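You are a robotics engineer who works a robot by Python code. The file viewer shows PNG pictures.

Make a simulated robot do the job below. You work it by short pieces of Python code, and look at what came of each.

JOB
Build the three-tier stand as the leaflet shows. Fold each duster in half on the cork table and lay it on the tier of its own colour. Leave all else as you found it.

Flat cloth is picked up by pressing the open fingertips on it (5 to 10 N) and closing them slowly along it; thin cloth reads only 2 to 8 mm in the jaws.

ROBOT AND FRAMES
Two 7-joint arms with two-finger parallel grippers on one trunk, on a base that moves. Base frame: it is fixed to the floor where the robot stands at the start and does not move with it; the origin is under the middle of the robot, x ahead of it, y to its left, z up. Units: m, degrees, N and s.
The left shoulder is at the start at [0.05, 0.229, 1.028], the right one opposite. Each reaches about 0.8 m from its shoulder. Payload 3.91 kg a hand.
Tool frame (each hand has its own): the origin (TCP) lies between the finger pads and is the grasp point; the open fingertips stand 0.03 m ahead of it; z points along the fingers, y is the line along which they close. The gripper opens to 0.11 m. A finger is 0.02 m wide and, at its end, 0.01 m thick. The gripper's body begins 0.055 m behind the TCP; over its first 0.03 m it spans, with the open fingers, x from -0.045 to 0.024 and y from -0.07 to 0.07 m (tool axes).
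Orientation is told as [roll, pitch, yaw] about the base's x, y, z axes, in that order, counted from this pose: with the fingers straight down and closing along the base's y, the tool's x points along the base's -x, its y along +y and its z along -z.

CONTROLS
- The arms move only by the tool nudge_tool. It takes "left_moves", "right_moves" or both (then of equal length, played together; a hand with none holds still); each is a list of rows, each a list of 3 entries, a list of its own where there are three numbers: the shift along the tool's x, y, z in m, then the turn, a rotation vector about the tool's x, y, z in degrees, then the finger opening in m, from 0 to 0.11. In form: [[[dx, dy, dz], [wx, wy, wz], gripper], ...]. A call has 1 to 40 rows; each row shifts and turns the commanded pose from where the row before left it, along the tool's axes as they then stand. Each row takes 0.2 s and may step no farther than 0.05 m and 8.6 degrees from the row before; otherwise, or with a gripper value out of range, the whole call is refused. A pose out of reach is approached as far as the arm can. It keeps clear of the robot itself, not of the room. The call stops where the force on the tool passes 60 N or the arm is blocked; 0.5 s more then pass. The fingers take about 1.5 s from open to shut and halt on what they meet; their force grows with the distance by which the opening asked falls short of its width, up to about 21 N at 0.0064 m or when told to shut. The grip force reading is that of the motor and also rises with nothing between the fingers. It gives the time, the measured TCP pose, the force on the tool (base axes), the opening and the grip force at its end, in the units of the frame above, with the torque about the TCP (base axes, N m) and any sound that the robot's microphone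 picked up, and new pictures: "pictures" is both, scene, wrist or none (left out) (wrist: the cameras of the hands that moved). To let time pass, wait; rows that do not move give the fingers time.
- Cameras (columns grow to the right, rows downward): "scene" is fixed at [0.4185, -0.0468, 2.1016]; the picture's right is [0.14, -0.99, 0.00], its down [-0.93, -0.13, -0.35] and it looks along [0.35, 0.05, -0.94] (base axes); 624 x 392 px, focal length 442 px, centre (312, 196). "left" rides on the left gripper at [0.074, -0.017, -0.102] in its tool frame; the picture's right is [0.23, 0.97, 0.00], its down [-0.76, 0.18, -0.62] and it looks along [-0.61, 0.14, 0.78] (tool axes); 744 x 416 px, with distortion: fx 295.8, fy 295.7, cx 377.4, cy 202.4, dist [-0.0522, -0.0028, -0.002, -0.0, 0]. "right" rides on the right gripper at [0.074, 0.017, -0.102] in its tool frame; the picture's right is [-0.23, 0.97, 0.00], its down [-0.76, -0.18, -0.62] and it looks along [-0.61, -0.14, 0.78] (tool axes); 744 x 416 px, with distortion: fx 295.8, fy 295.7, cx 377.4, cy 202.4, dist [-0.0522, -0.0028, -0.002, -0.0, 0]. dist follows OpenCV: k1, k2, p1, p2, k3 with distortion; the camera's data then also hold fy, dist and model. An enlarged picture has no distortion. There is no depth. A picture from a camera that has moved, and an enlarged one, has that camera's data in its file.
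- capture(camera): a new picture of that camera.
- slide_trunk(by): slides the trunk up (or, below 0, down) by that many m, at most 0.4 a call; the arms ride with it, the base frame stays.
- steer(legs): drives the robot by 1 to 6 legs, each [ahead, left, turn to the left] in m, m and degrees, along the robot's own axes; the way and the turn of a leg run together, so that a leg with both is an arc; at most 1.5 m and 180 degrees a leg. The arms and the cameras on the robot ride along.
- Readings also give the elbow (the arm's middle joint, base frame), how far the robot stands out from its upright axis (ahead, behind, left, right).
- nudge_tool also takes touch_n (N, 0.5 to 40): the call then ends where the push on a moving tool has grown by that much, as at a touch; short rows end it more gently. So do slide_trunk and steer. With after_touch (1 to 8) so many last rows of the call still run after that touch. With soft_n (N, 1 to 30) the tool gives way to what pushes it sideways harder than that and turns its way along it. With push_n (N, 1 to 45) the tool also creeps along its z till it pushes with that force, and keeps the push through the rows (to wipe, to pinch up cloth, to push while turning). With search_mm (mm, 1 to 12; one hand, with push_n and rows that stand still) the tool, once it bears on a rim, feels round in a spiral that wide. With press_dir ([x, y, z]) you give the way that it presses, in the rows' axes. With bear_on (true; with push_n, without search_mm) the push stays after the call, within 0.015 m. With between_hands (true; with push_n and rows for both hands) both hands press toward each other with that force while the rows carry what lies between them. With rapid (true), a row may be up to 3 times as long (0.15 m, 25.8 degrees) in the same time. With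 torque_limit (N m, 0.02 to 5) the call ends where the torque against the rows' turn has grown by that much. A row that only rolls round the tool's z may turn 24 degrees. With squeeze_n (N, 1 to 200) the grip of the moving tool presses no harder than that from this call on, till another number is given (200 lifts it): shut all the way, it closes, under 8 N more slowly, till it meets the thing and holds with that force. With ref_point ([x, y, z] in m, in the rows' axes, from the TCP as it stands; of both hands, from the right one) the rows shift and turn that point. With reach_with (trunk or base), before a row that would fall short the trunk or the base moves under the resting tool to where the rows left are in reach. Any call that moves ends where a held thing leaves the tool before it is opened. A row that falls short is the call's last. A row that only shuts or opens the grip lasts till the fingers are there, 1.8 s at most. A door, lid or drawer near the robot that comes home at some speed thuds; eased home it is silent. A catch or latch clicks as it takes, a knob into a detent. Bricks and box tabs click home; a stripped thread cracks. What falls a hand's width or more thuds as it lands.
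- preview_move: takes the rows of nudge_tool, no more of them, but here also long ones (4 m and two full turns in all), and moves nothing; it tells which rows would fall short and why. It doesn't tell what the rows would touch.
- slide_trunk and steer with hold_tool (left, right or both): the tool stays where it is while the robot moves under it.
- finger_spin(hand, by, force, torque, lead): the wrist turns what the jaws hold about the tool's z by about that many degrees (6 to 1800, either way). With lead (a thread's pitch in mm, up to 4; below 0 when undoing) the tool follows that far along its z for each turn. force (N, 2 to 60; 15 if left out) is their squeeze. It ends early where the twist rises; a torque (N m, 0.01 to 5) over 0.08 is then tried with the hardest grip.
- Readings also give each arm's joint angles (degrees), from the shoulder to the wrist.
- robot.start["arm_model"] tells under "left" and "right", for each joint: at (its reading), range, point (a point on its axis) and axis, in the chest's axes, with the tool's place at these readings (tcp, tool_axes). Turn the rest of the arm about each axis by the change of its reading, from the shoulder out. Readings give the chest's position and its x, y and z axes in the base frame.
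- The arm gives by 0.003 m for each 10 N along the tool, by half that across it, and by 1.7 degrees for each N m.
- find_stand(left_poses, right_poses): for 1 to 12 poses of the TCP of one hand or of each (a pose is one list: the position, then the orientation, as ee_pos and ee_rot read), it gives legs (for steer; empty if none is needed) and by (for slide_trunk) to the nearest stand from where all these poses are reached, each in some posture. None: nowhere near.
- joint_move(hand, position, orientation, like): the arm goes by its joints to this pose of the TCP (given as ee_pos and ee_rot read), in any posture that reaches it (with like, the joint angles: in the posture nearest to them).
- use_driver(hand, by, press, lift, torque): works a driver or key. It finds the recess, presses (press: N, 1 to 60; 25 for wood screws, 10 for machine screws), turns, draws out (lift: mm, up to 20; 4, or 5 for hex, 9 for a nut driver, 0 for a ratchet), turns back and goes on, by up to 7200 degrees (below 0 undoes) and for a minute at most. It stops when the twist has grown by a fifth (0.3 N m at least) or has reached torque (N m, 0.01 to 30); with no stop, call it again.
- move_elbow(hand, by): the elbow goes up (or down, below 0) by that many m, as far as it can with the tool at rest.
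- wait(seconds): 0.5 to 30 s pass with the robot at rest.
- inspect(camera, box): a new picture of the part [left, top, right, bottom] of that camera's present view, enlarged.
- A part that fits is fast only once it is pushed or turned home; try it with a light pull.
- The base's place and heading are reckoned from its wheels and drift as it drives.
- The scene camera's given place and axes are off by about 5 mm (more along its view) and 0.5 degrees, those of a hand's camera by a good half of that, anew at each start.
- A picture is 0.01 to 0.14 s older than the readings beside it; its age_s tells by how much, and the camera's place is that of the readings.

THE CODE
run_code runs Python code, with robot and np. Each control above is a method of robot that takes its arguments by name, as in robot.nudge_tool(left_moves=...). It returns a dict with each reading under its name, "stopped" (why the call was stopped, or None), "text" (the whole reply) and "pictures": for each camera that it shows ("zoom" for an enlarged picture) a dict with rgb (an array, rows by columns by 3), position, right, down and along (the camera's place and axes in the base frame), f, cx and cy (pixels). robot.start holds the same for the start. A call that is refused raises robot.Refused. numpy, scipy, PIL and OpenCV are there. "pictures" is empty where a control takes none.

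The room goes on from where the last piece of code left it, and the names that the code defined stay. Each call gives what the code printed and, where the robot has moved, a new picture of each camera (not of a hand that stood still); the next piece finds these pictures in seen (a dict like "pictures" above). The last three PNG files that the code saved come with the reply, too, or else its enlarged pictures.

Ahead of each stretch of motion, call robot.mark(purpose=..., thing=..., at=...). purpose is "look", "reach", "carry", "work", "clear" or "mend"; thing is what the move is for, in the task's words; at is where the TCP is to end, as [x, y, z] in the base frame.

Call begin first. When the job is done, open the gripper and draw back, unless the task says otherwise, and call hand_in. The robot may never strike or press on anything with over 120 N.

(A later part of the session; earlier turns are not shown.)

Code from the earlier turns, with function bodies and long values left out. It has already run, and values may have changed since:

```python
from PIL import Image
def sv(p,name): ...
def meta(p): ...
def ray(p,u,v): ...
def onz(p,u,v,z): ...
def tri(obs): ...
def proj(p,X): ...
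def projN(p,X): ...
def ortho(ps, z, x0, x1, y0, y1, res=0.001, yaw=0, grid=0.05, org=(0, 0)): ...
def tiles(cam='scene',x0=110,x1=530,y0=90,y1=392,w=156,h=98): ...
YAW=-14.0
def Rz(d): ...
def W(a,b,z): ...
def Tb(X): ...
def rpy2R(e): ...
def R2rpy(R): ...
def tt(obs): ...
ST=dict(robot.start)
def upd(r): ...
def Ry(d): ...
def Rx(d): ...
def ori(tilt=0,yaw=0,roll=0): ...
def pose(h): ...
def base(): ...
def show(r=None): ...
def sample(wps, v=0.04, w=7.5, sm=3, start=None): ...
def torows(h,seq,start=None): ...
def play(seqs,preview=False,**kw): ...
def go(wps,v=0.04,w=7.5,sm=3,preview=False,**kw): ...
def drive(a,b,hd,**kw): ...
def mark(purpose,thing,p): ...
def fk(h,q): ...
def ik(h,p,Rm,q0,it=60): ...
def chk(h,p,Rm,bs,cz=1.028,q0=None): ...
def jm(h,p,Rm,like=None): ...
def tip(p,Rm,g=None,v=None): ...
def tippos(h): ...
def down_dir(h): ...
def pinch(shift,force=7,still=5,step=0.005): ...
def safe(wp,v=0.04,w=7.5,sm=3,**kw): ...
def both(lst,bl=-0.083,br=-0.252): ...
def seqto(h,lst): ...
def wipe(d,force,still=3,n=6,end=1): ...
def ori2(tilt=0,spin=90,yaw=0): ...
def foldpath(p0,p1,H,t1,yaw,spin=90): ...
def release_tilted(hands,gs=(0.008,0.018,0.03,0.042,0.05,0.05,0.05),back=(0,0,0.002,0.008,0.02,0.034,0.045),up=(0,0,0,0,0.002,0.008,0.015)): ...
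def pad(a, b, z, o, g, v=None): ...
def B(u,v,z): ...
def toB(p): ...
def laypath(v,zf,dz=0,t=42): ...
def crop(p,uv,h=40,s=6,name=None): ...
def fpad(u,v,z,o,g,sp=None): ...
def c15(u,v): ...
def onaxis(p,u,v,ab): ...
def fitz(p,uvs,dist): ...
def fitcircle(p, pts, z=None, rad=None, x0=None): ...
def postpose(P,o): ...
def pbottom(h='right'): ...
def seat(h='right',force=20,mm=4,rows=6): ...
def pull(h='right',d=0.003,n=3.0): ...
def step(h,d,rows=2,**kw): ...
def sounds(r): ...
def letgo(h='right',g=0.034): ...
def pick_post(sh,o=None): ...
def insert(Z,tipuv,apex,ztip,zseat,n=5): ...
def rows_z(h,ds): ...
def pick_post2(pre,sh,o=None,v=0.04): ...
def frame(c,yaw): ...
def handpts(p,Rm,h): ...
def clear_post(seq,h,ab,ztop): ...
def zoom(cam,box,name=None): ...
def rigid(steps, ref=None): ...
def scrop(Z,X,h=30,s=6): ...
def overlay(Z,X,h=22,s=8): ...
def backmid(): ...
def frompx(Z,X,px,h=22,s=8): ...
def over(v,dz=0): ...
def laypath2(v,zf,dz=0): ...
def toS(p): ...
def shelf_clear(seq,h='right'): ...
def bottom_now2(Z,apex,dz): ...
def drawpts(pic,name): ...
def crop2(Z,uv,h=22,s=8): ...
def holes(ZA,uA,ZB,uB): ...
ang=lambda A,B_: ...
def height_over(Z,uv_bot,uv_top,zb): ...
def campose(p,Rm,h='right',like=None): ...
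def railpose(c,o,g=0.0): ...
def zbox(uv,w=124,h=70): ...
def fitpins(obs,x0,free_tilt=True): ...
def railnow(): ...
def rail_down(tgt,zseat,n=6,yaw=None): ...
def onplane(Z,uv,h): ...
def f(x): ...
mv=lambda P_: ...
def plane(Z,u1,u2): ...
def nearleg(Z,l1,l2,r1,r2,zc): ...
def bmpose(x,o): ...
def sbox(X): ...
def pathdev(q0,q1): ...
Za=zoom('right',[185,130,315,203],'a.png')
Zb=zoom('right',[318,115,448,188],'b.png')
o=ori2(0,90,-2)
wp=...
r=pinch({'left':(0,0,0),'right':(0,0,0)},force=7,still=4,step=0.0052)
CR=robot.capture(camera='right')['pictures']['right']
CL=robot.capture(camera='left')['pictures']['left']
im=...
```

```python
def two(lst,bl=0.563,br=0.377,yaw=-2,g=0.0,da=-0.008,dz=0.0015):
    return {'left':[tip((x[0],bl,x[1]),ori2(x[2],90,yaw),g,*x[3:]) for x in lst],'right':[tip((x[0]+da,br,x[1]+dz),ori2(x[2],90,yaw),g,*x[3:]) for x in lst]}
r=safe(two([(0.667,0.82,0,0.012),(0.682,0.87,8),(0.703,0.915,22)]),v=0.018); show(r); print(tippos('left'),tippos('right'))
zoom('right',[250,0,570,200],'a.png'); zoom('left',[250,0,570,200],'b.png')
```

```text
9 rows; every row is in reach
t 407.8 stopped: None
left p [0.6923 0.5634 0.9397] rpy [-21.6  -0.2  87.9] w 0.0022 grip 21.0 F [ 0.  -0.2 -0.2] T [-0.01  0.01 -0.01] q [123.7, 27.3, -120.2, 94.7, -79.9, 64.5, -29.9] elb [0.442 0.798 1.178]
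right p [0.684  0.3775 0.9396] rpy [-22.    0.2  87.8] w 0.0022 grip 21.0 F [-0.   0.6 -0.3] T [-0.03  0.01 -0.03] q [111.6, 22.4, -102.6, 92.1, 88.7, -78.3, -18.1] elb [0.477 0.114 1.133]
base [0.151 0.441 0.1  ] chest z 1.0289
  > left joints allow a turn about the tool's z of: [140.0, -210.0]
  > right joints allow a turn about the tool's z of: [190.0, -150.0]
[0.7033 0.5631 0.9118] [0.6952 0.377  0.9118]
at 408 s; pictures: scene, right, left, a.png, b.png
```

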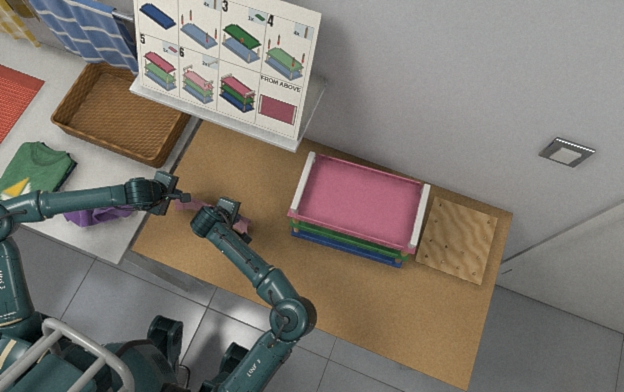

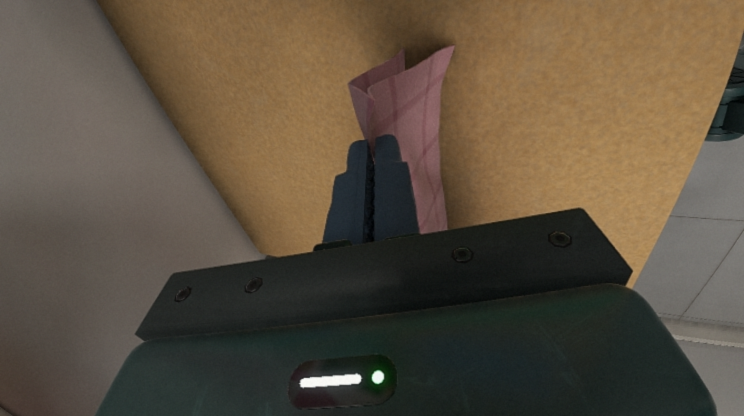

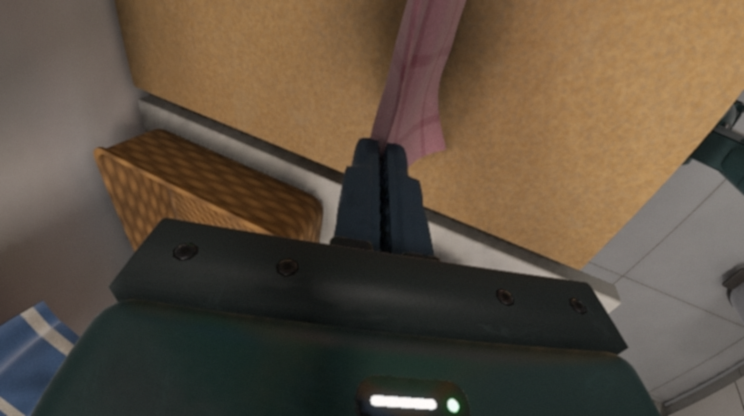

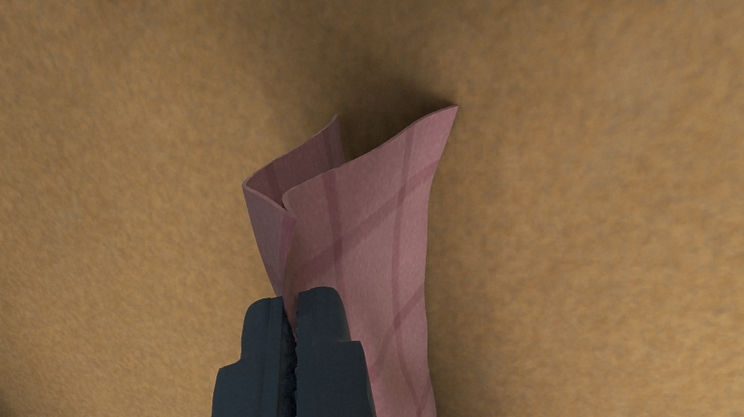

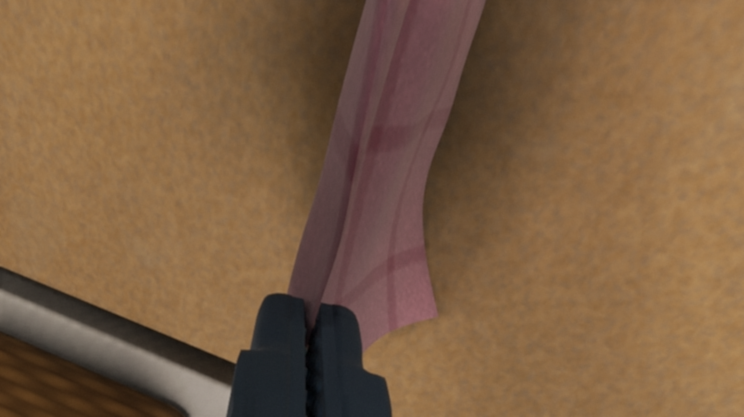

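```python
CR,CL=seen['right'],seen['left']
for z in(0.801,0.806,0.812):
    print(z,'R near corner',Tb(onz(CR,455,46,z)),'R far corner',Tb(onz(CR,403,48,z)),'R near edge',Tb(onz(CR,440,130,z)),Tb(onz(CR,446,228,z)),'| L near corner',Tb(onz(CL,445,149,z)),'edge',Tb(onz(CL,440,90,z)),Tb(onz(CL,465,5,z)))
Z=zoom('scene',[160,170,280,260],'a.png')
```

```text
0.801 R near corner [0.673  0.3571 0.801 ] R far corner [0.711  0.3518 0.801 ] R near edge [0.6929 0.4209 0.801 ] [0.7024 0.5387 0.801 ] | L near corner [0.6765 0.5964 0.801 ] edge [0.6959 0.5514 0.801 ] [0.697  0.4934 0.801 ]
0.806 R near corner [0.672 0.356 0.806] R far corner [0.7092 0.3508 0.806 ] R near edge [0.6915 0.4184 0.806 ] [0.7008 0.5336 0.806 ] | L near corner [0.6763 0.5942 0.806 ] edge [0.6954 0.5502 0.806 ] [0.6964 0.4933 0.806 ]
0.812 R near corner [0.6707 0.3547 0.812 ] R far corner [0.7069 0.3496 0.812 ] R near edge [0.6897 0.4154 0.812 ] [0.6988 0.5275 0.812 ] | L near corner [0.6761 0.5916 0.812 ] edge [0.6947 0.5487 0.812 ] [0.6957 0.4932 0.812 ]
at 409 s; pictures: a.png
```

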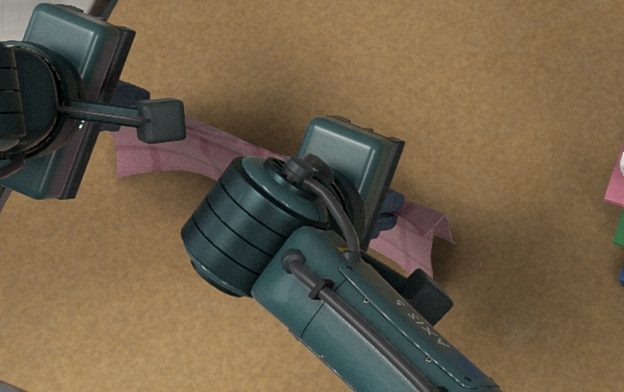

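```python
r=safe(two([(0.691,0.927,26),(0.672,0.919,31),(0.65,0.898,36),(0.61,0.858,42),(0.572,0.819,42)],br=0.376),v=0.016); show(r); print(tippos('left'),tippos('right'))
zoom('right',[150,0,470,200],'a.png'); zoom('left',[150,20,470,220],'b.png'); Z=zoom('scene',[145,185,265,285],'c.png')
```

```text
14 rows; every row is in reach
t 412.7 stopped: None
left p [0.5515 0.5634 0.8404] rpy [-42.1   0.1  87.6] w 0.0022 grip 21.4 F [-0.5 -3.8  0.5] T [-0.05  0.03 -0.06] q [117.1, 31.9, -128.5, 139.3, -136.2, 71.3, 27.6] elb [0.449 0.822 1.141]
right p [0.5435 0.3768 0.8429] rpy [-42.    0.   88.4] w 0.0022 grip 20.6 F [0.1 4.1 0. ] T [0.03 0.04 0.05] q [106.8, 22.0, -114.8, 134.0, 50.0, -85.0, 30.6] elb [0.486 0.114 1.106]
base [0.151 0.441 0.1  ] chest z 1.0286
  > left joints allow a turn about the tool's z of: [220.0, -200.0]
  > right joints allow a turn about the tool's z of: [180.0, -240.0]
[0.5716 0.5625 0.8181] [0.5636 0.3762 0.8206]
at 413 s; pictures: scene, right, left, a.png, b.png, c.png
```

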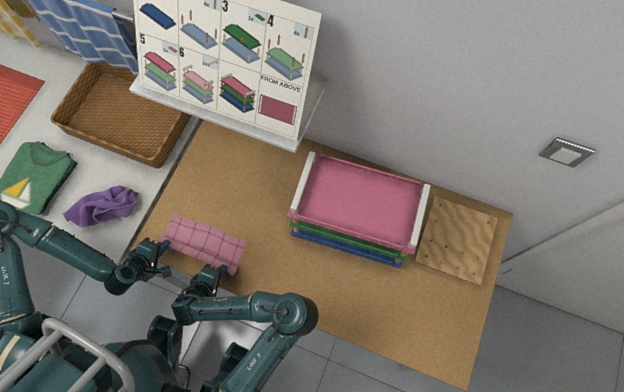

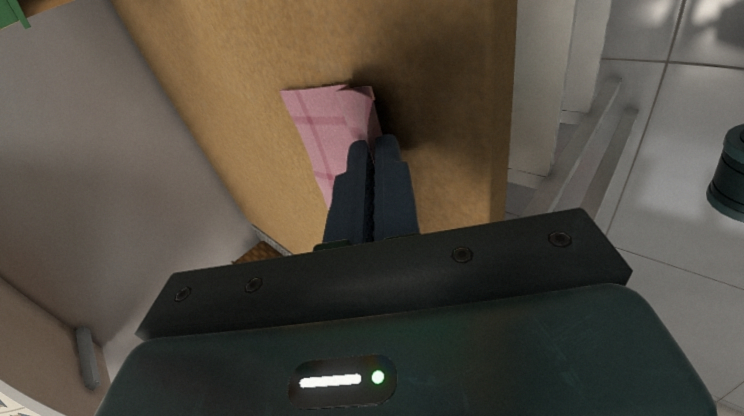

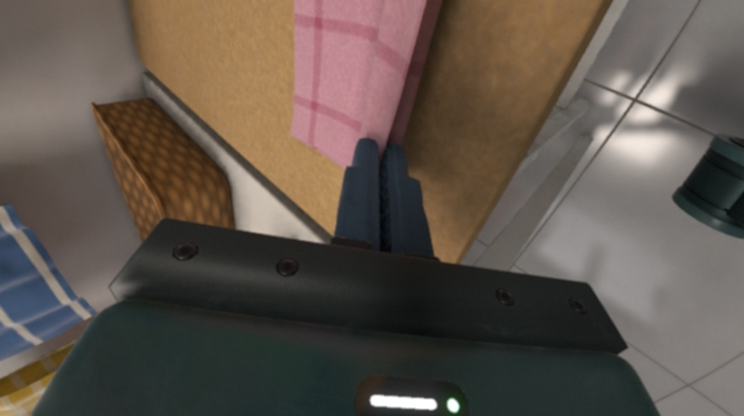

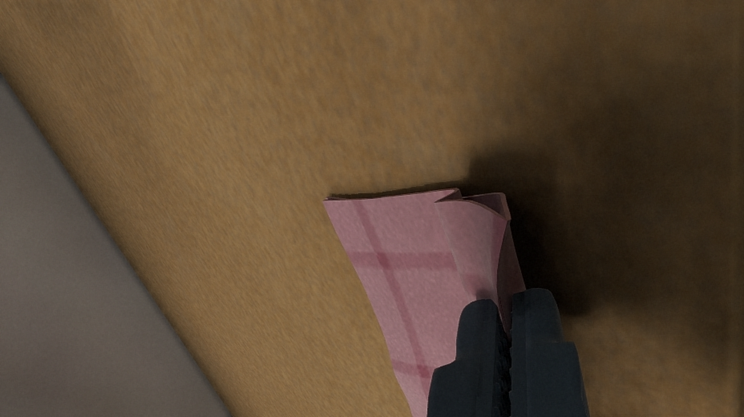

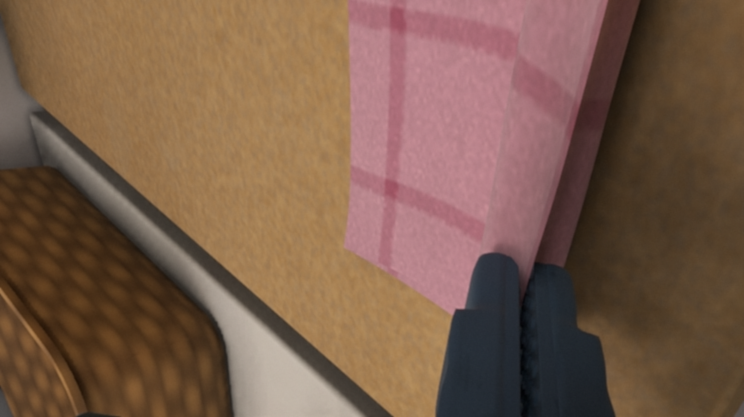

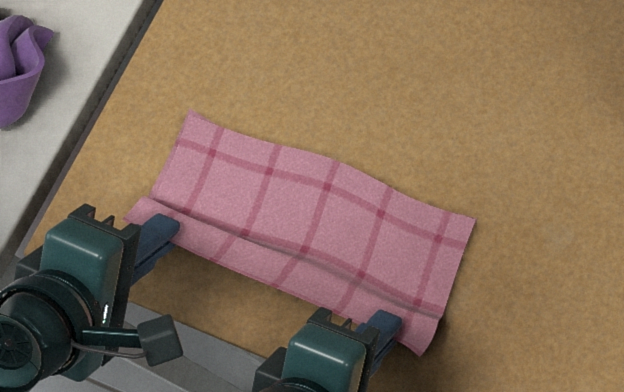

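```python
im=ortho([Z],0.802,0.50,0.72,0.33,0.65,res=0.0004,yaw=YAW,grid=0.02); Image.fromarray(im).save('a.png')
zoom('right',[270,60,400,133],'b.png')
CR,CL=seen['right'],seen['left']
print('R far corner',Tb(onz(CR,280,91,0.803)),'L far corner',Tb(onz(CL,291,134,0.805)))
```

```text
R far corner [0.6692 0.3514 0.803 ] L far corner [0.6636 0.5943 0.805 ]
at 413 s; pictures: a.png, b.png
```

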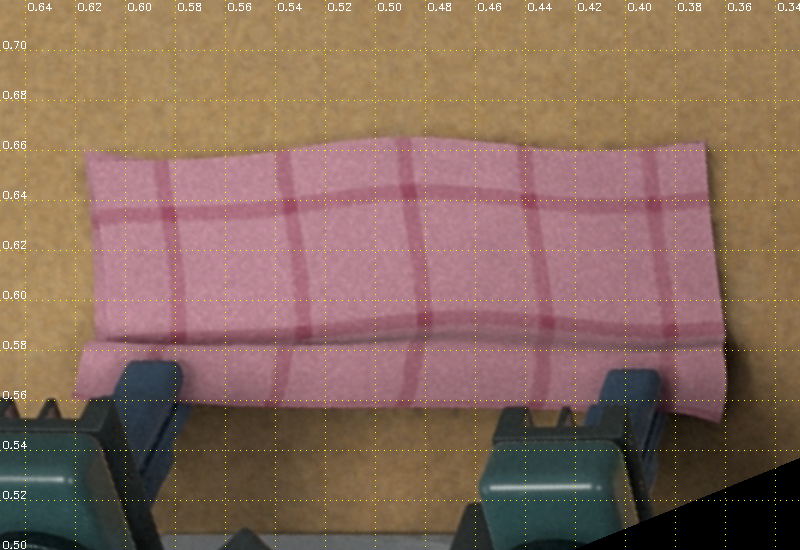

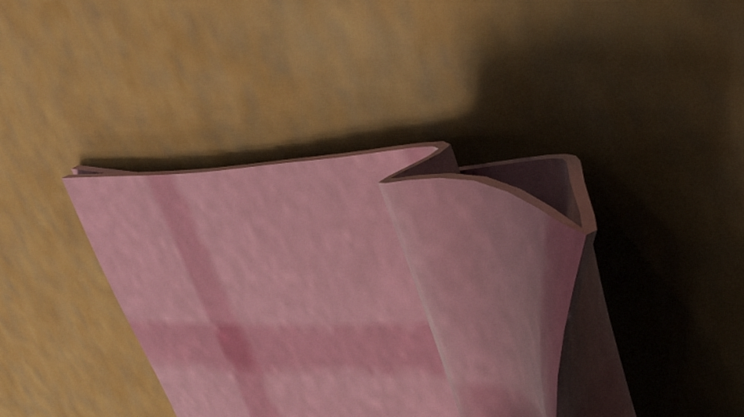

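```python
L_={'left':[tip((0.56,0.562,0.819),ori2(38,90,-2),0.0),tip((0.547,0.562,0.8135),ori2(33,90,-2),0.0)],'right':[tip((0.554,0.377,0.8205),ori2(38,90,-2),0.0),tip((0.543,0.377,0.8155),ori2(33,90,-2),0.0)]}
r=safe(L_,v=0.009,sm=2); print(tippos('left'),tippos('right'),Tb(ST['left_ft_force']).round(1),Tb(ST['right_ft_force']).round(1))
Z=zoom('scene',[145,185,265,285]); Image.fromarray(ortho([Z],0.802,0.49,0.70,0.33,0.65,res=0.0004,yaw=YAW,grid=0.02)).save('a.png')
zoom('right',[270,60,400,133],'b.png')
```

```text
4 rows; every row is in reach
[0.5474 0.5621 0.8132] [0.5428 0.3771 0.8156] [ 0.1 -2.1  0.4] [ 0.3  1.8 -0.2]
at 414 s; pictures: scene, right, left, a.png, b.png
```

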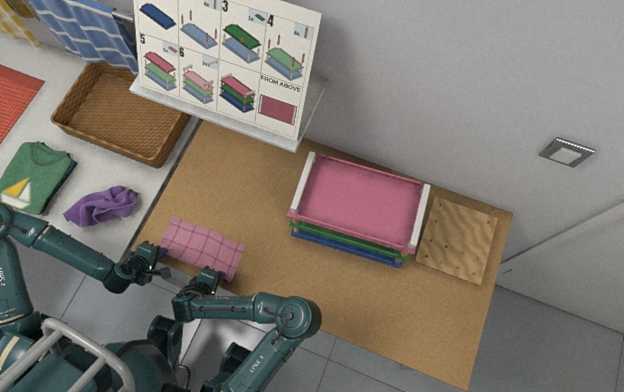

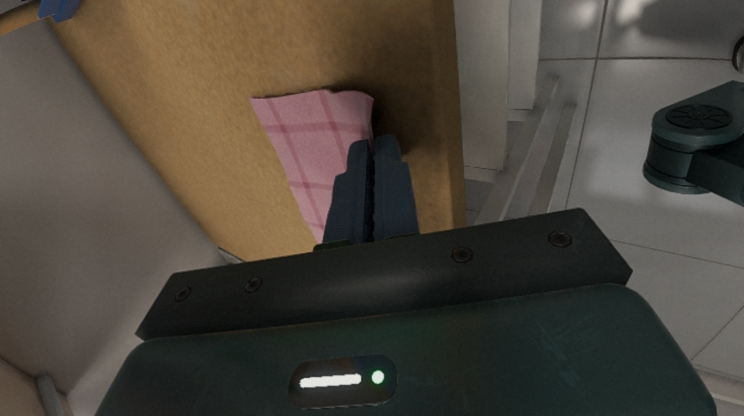

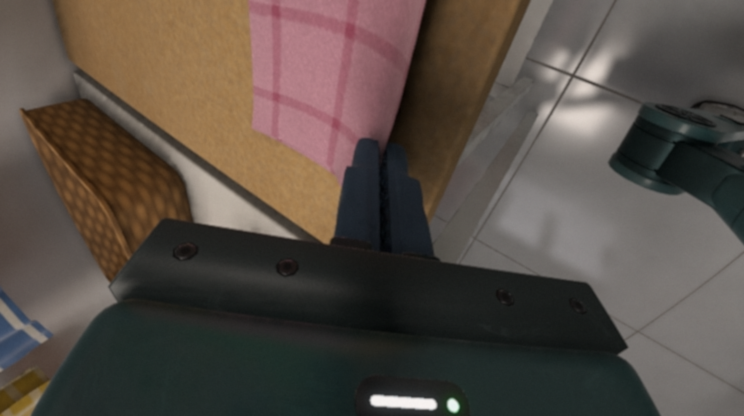

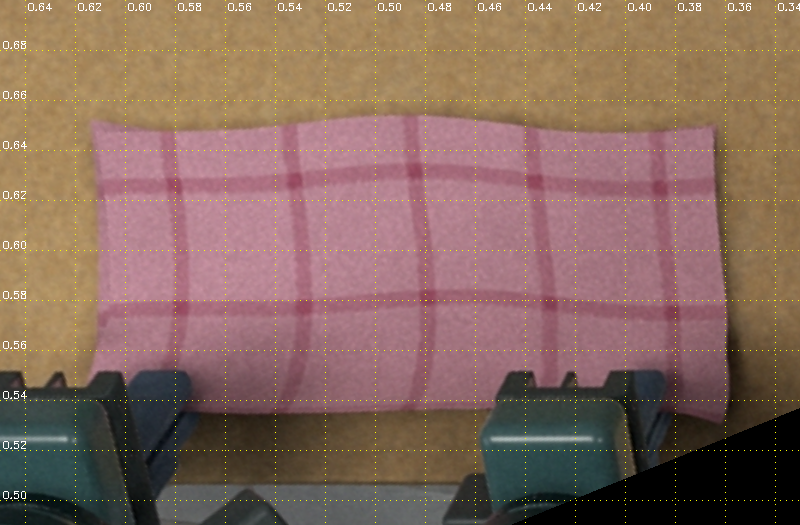

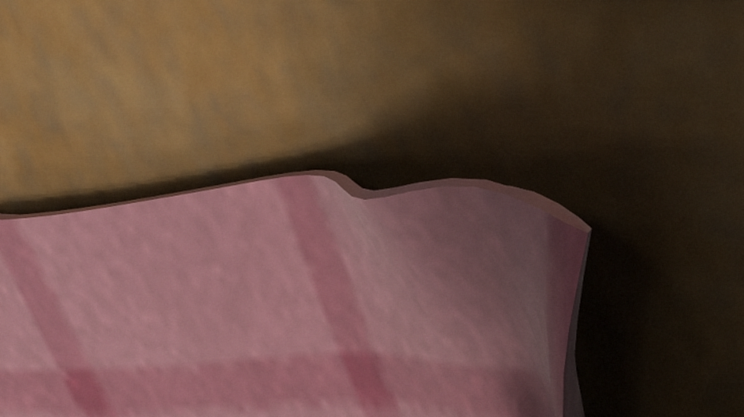

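```python
mark('clear','pink duster',(0.555,0.47,0.865))
sq=release_tilted(['left','right'],gs=(0.010,0.02,0.03,0.038,0.044,0.044),back=(0,0,0.002,0.007,0.014,0.022),up=(0,0,0,0,0.002,0.005))
st={h:sq[h][-1] for h in sq}
o=ori2(0,90,-2)
more=sample({'left':[tip((0.557,0.562,0.838),o,0.044)],'right':[tip((0.552,0.377,0.84),o,0.044)]},v=0.03,w=8.2,sm=2,start=st)
sq={h:sq[h]+more[h] for h in sq}
print(np.array([x[0]+0.03*x[1][:,2]-x[1][:,1]*np.sign(x[1][0,1])*(x[2]/2+0.005) for x in sq['left']]).round(3))
pr=play(sq,preview=True)
if 'every row is in reach' in pr['text']:
    r=play(sq); show(r)
    CR=robot.capture(camera='right')['pictures']['right']; CL=robot.capture(camera='left')['pictures']['left']
    im=np.hstack([ortho([CL],0.806,0.49,0.70,0.48,0.64,res=0.0004,yaw=YAW,grid=0.02),ortho([CR],0.804,0.49,0.70,0.32,0.48,res=0.0004,yaw=YAW,grid=0.02)]); Image.fromarray(im).save('a.png')
    zoom('right',[160,40,460,210],'b.png'); zoom('left',[160,40,460,210],'c.png')
```

```text
[[0.543 0.562 0.81 ]
 [0.543 0.562 0.81 ]
 [0.542 0.562 0.812]
 [0.539 0.562 0.816]
 [0.536 0.562 0.824]
 [0.531 0.563 0.834]
 [0.531 0.563 0.834]
 [0.53  0.563 0.834]
 [0.53  0.563 0.834]
 [0.53  0.563 0.836]
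 [0.53  0.563 0.837]
 [0.53  0.563 0.838]]
12 rows; every row is in reach
t 416.7 stopped: None
left p [0.5571 0.5627 0.8681] rpy [ 0.2 -0.2 88. ] w 0.0438 grip 0.0 F [-0.1  0.5  0. ] T [-0.07 -0.03 -0.01] q [118.3, 32.8, -118.1, 112.1, -71.5, 71.4, -21.8] elb [0.444 0.825 1.149]
right p [0.5523 0.3764 0.87  ] rpy [-0.   0.1 88.1] w 0.0438 grip 0.1 F [-0.1 -0.   0. ] T [ 0.01 -0.03  0.  ] q [104.6, 27.5, -100.9, 108.7, 101.1, -82.3, -8.8] elb [0.478 0.088 1.097]
base [0.151 0.441 0.1  ] chest z 1.0292
  > left joints allow a turn about the tool's z of: [150.0, -210.0]
  > right joints allow a turn about the tool's z of: [210.0, -160.0]
at 417 s; pictures: scene, right, left, a.png, b.png, c.png
```

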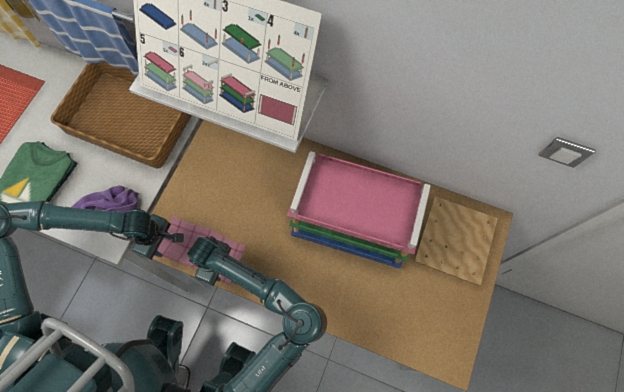

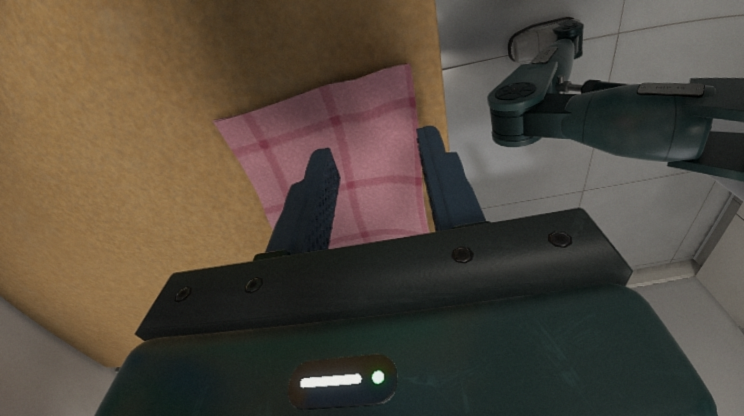

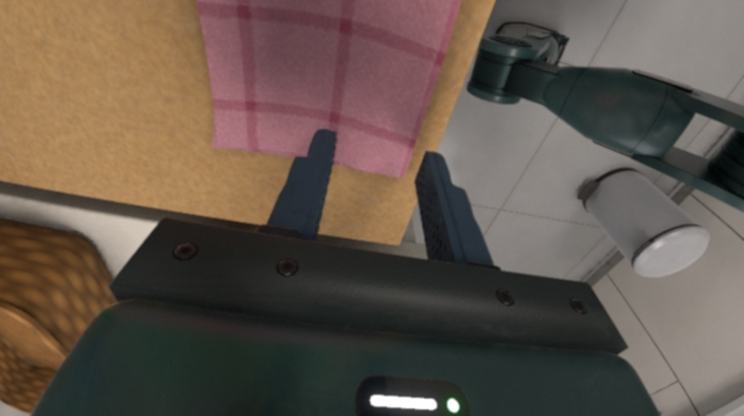

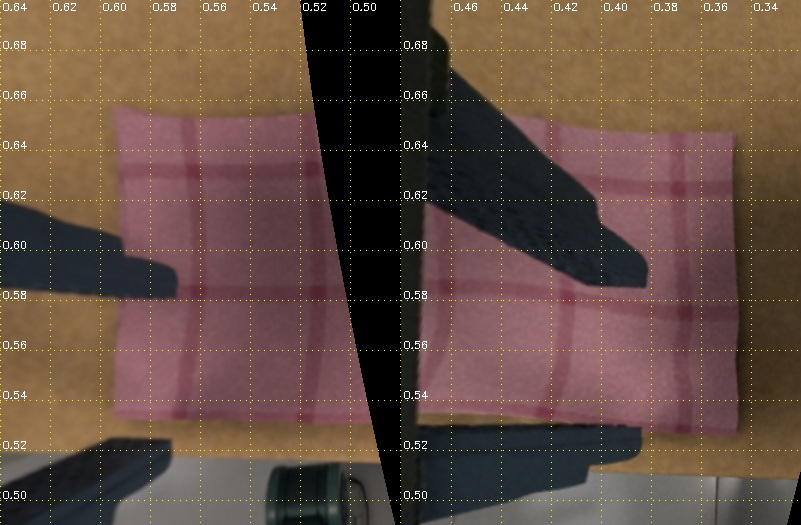

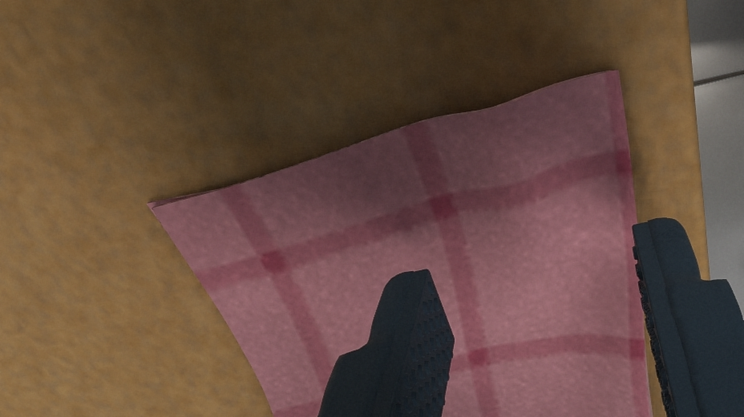

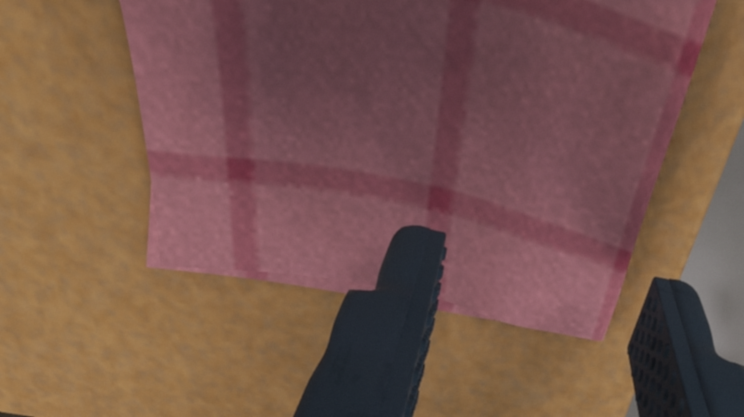

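```python
mark('reach','pink duster',(0.572,0.47,0.834))
o=ori2(0,90,-2)
r=safe({'left':[tip((0.541,0.562,0.82),o,0.044),tip((0.540,0.562,0.8068),o,0.044,0.01)],'right':[tip((0.537,0.377,0.822),o,0.044),tip((0.536,0.377,0.8088),o,0.044,0.01)]},v=0.018,sm=2)
print(tippos('left'),tippos('right'),Tb(ST['left_ft_force']).round(1),Tb(ST['right_ft_force']).round(1))
r=wipe({'left':(0.020,0,0),'right':(0.020,0,0)},1.8,still=2,n=5,end=0); print(tippos('left'),tippos('right'),Tb(ST['left_ft_force']).round(1),Tb(ST['right_ft_force']).round(1))
CR=robot.capture(camera='right')['pictures']['right']; CL=robot.capture(camera='left')['pictures']['left']
im=np.hstack([ortho([CL],0.806,0.49,0.70,0.48,0.64,res=0.0004,yaw=YAW,grid=0.02),ortho([CR],0.804,0.49,0.70,0.32,0.48,res=0.0004,yaw=YAW,grid=0.02)]); Image.fromarray(im).save('a.png')
zoom('right',[160,40,460,210],'b.png'); zoom('left',[160,40,460,210],'c.png')
```

```text
4 rows; every row is in reach
[0.5405 0.5613 0.807 ] [0.5366 0.377  0.809 ] [0.1 0.3 0.1] [ 0.   0.2 -0.1]
[0.56   0.561  0.8036] [0.5555 0.3773 0.8058] [-1.5  0.5  2.4] [-1.9  0.1  2.5]
at 420 s; pictures: scene, right, left, a.png, b.png, c.png
```

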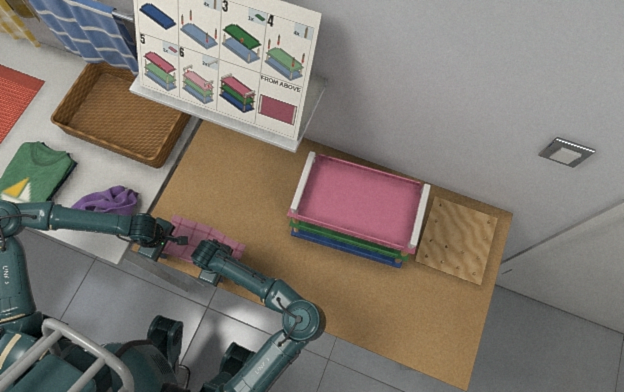

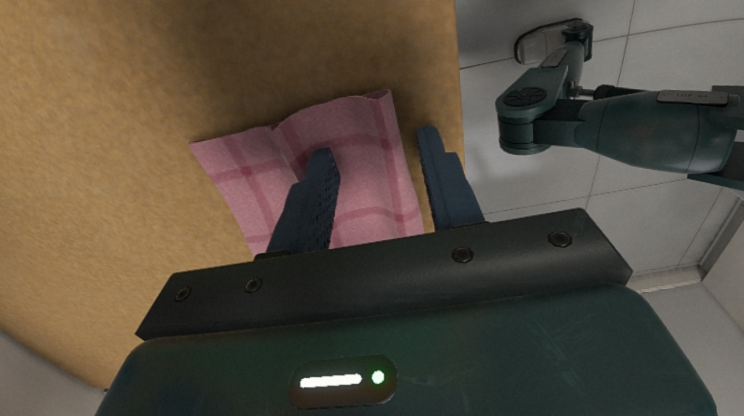

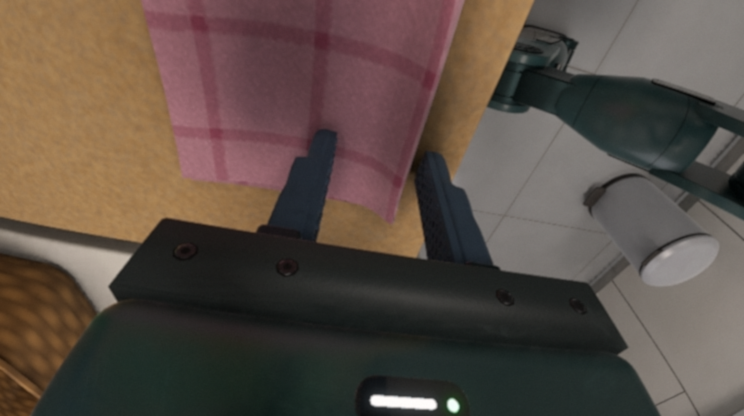

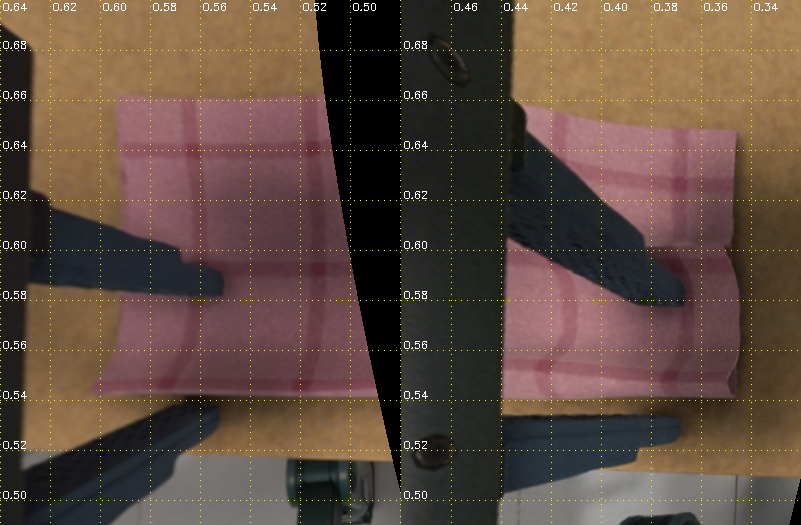

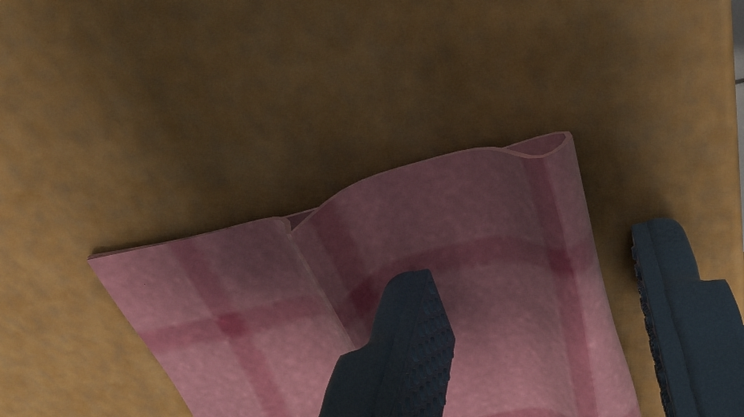

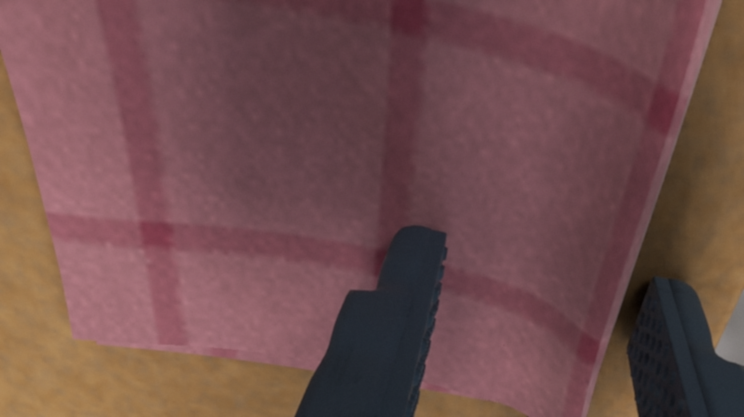

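```python
r=pinch({'left':(0.015,0,0),'right':(0.013,0,0)},force=7,still=2,step=0.0044); show(r); print(tippos('left'),tippos('right'))
CR=robot.capture(camera='right')['pictures']['right']; CL=robot.capture(camera='left')['pictures']['left']
im=np.hstack([ortho([CL],0.806,0.49,0.70,0.48,0.64,res=0.0004,yaw=YAW,grid=0.02),ortho([CR],0.804,0.49,0.70,0.32,0.48,res=0.0004,yaw=YAW,grid=0.02)]); Image.fromarray(im).save('a.png')
zoom('right',[210,50,440,180],'b.png'); zoom('left',[200,40,460,190],'c.png')
```

```text
t 422.8 stopped: None
left p [0.5731 0.5608 0.8346] rpy [ 0.5  0.1 88. ] w 0.003 grip 6.1 F [-4.8 -1.1  6.7] T [-0.06  0.14  0.01] q [113.4, 31.1, -119.5, 108.2, -74.6, 68.7, -23.3] elb [0.457 0.817 1.129]
right p [0.5674 0.3771 0.8356] rpy [ 0.2  0.3 87.8] w 0.0106 grip 19.6 F [-2.7  0.1  6. ] T [-0.02 -0.07 -0.01] q [101.1, 26.0, -103.8, 105.0, 97.7, -79.3, -10.8] elb [0.485 0.095 1.08 ]
base [0.151 0.441 0.1  ] chest z 1.029
  > left joints allow a turn about the tool's z of: [150.0, -210.0]
  > right joints allow a turn about the tool's z of: [200.0, -160.0]
[0.5728 0.5607 0.8046] [0.5673 0.3769 0.8056]
at 423 s; pictures: scene, right, left, a.png, b.png, c.png
```

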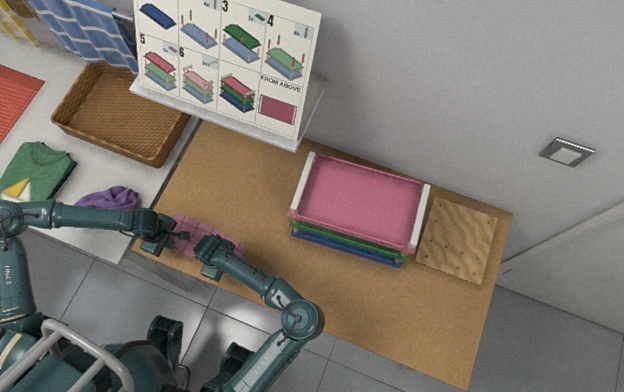

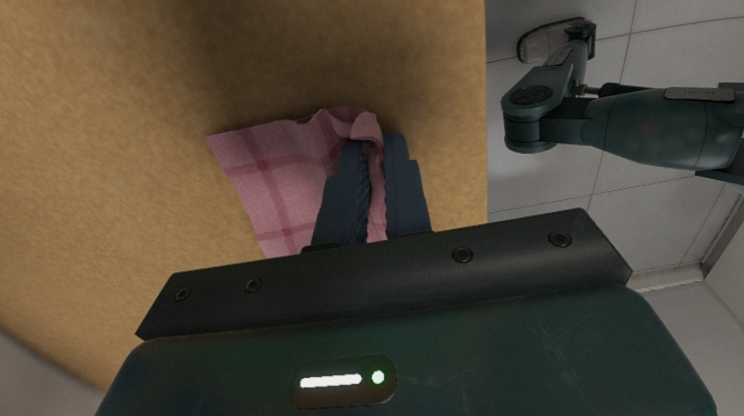

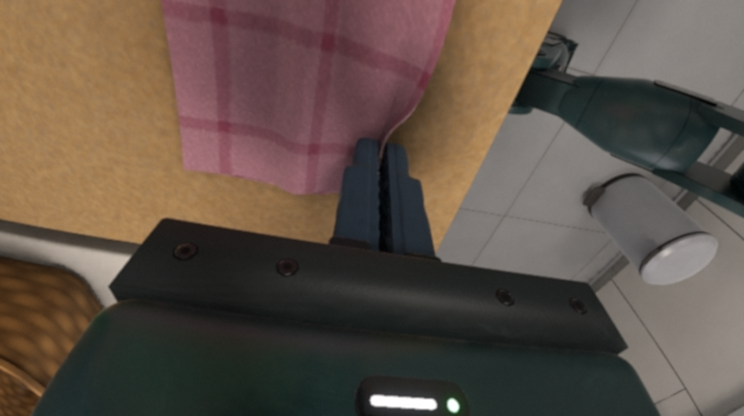

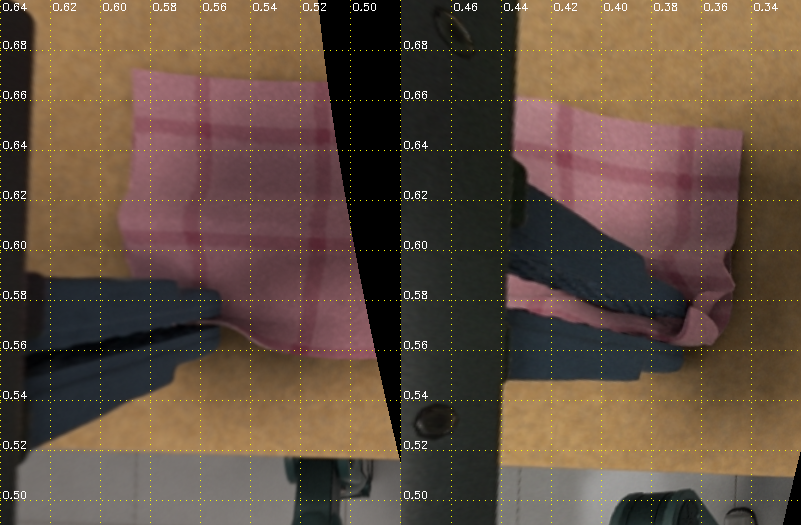

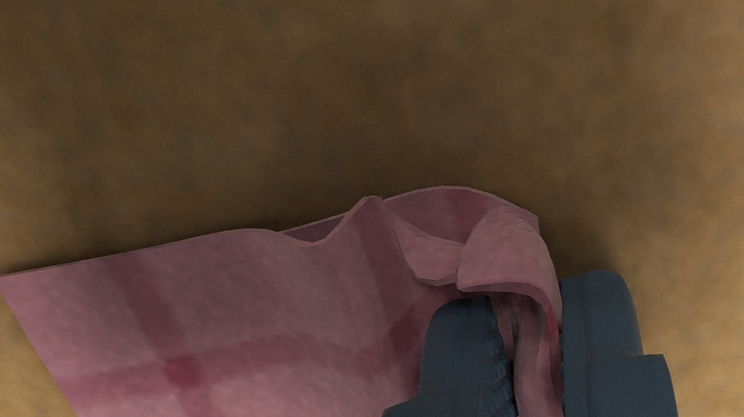

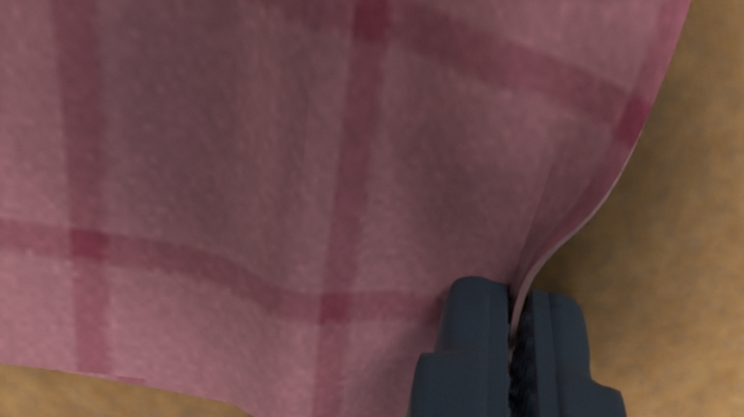

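```python
Za=zoom('right',[300,95,424,165],'a.png'); Zb=zoom('right',[320,160,444,245],'b.png'); Zc=zoom('scene',[190,225,260,290],'c.png')
```

```text
at 423 s; pictures: a.png, b.png, c.png
```

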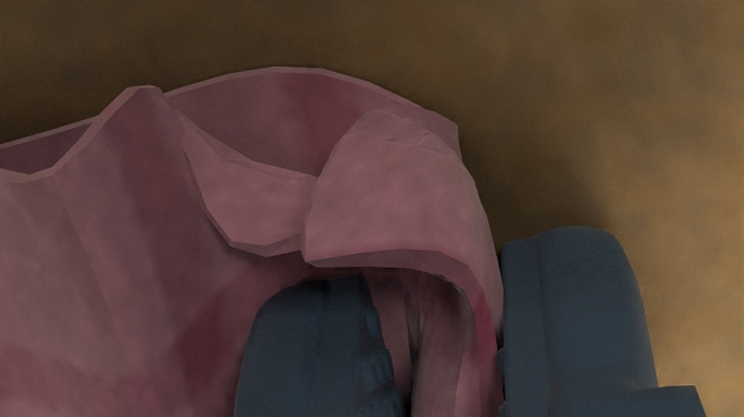

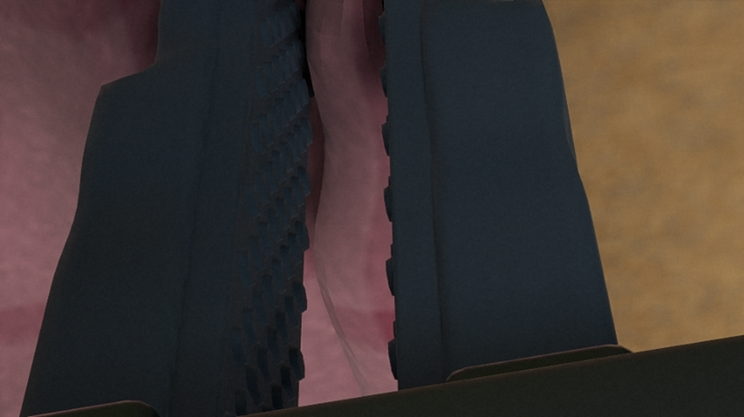

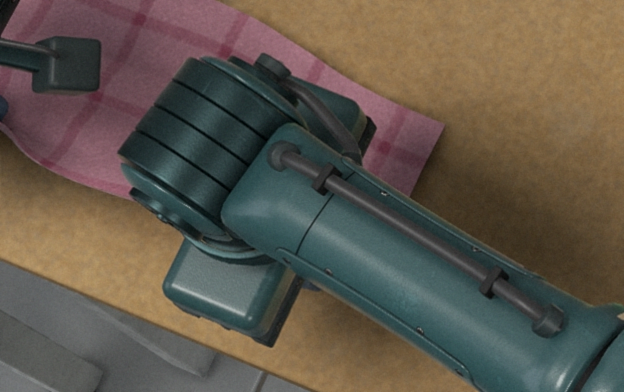

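```python
BC=np.array([0.838,0.068]); BY=3.0
mark('carry','pink duster',B(-0.07,0,1.045))
r=safe({'left':[tip((0.574,0.5608,0.818),o,0.0,0.007),tip((0.585,0.561,0.855),o,0.0,0.013)],'right':[tip((0.568,0.377,0.818),o,0.0,0.007),tip((0.579,0.377,0.850),o,0.0,0.013)]},sm=2); show(r); print(tippos('left'),tippos('right'))
Za=zoom('right',[230,50,450,175],'a.png'); Zb=zoom('left',[220,40,460,190],'b.png')
```

```text
6 rows; every row is in reach
t 424.5 stopped: None
left p [0.587  0.5622 0.8827] rpy [-0.5 -0.2 88. ] w 0.0026 grip 5.0 F [-0.2 -0.8  0. ] T [-0.07 -0.05 -0.01] q [117.3, 31.6, -115.8, 105.4, -70.5, 74.4, -26.2] elb [0.448 0.819 1.147]
right p [0.5807 0.3762 0.8772] rpy [ 0.  -0.5 87.9] w 0.0104 grip 20.0 F [ 0.   0.7 -0.3] T [ 0.08 -0.01 -0.01] q [104.1, 26.6, -100.1, 102.4, 101.6, -83.4, -13.7] elb [0.48  0.092 1.095]
base [0.151 0.441 0.1  ] chest z 1.029
  > left joints allow a turn about the tool's z of: [150.0, -210.0]
  > right joints allow a turn about the tool's z of: [190.0, -160.0]
[0.5873 0.5623 0.8527] [0.5808 0.3764 0.8472]
at 425 s; pictures: scene, right, left, a.png, b.png
```

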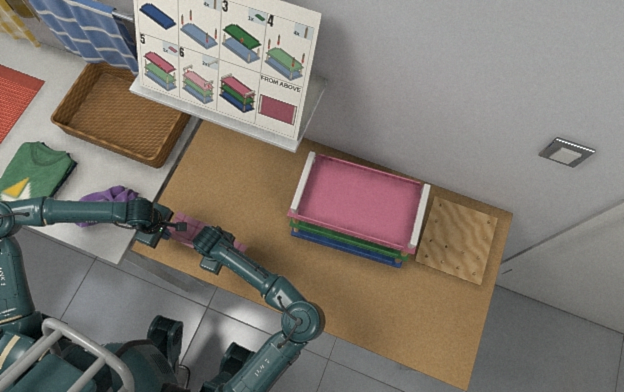

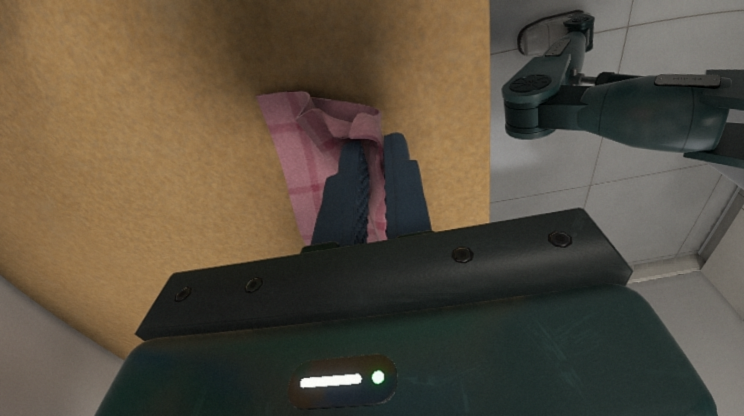

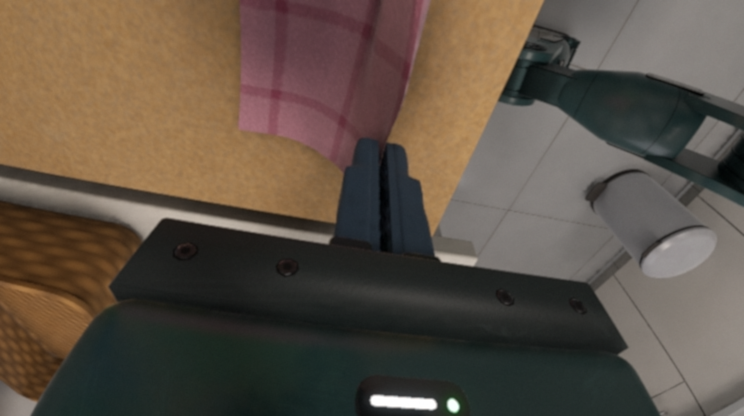

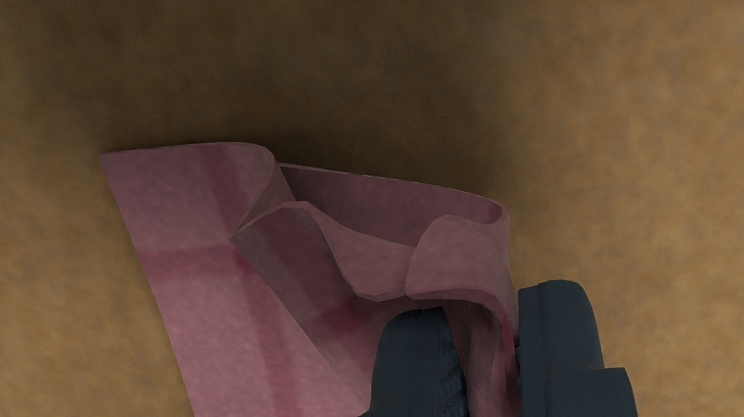

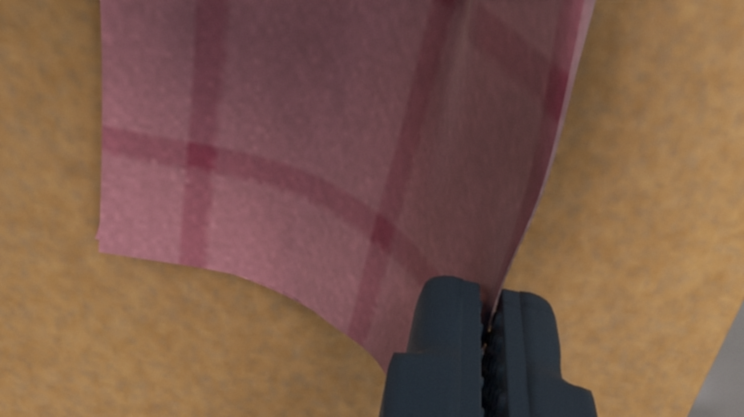

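```python
wp={'left':[tip((0.602,0.561,0.91),ori2(4,90,-2),0.0,0.016),tip((0.615,0.56,1.0),ori2(16,90,-1),0.0),tip((0.635,0.56,1.13),ori2(32,90,0),0.0)],
    'right':[tip((0.596,0.377,0.902),ori2(4,90,-2),0.0,0.016),tip((0.612,0.376,0.99),ori2(16,90,-1),0.0),tip((0.635,0.376,1.12),ori2(32,90,0),0.0)]}
r=safe(wp,v=0.026); show(r); print(tippos('left'),tippos('right'))
Za=zoom('right',[250,0,570,200],'a.png'); Zb=zoom('left',[250,0,570,200],'b.png'); Zc=zoom('scene',[130,170,280,290],'c.png')
```

```text
15 rows; every row is in reach
t 427.9 stopped: None
left p [0.6185 0.5602 1.1553] rpy [-31.9   0.1  90.3] w 0.0026 grip 5.0 F [0.3 0.1 0.2] T [-0.02  0.04 -0.02] q [142.9, 30.7, -104.3, 94.9, -72.4, 85.4, -28.6] elb [0.371 0.813 1.246]
right p [0.6188 0.3767 1.1458] rpy [-31.9   0.2  90.1] w 0.0104 grip 18.7 F [-0.   0.5 -0.1] T [-0.06  0.02 -0.02] q [129.8, 23.9, -88.1, 92.1, 97.4, -95.0, -21.5] elb [0.425 0.106 1.216]
base [0.151 0.441 0.1  ] chest z 1.0288
  > left joints allow a turn about the tool's z of: [140.0, -220.0]
  > right joints allow a turn about the tool's z of: [210.0, -150.0]
[0.6343 0.5602 1.1298] [0.6346 0.3766 1.1203]
at 428 s; pictures: scene, right, left, a.png, b.png, c.png
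```

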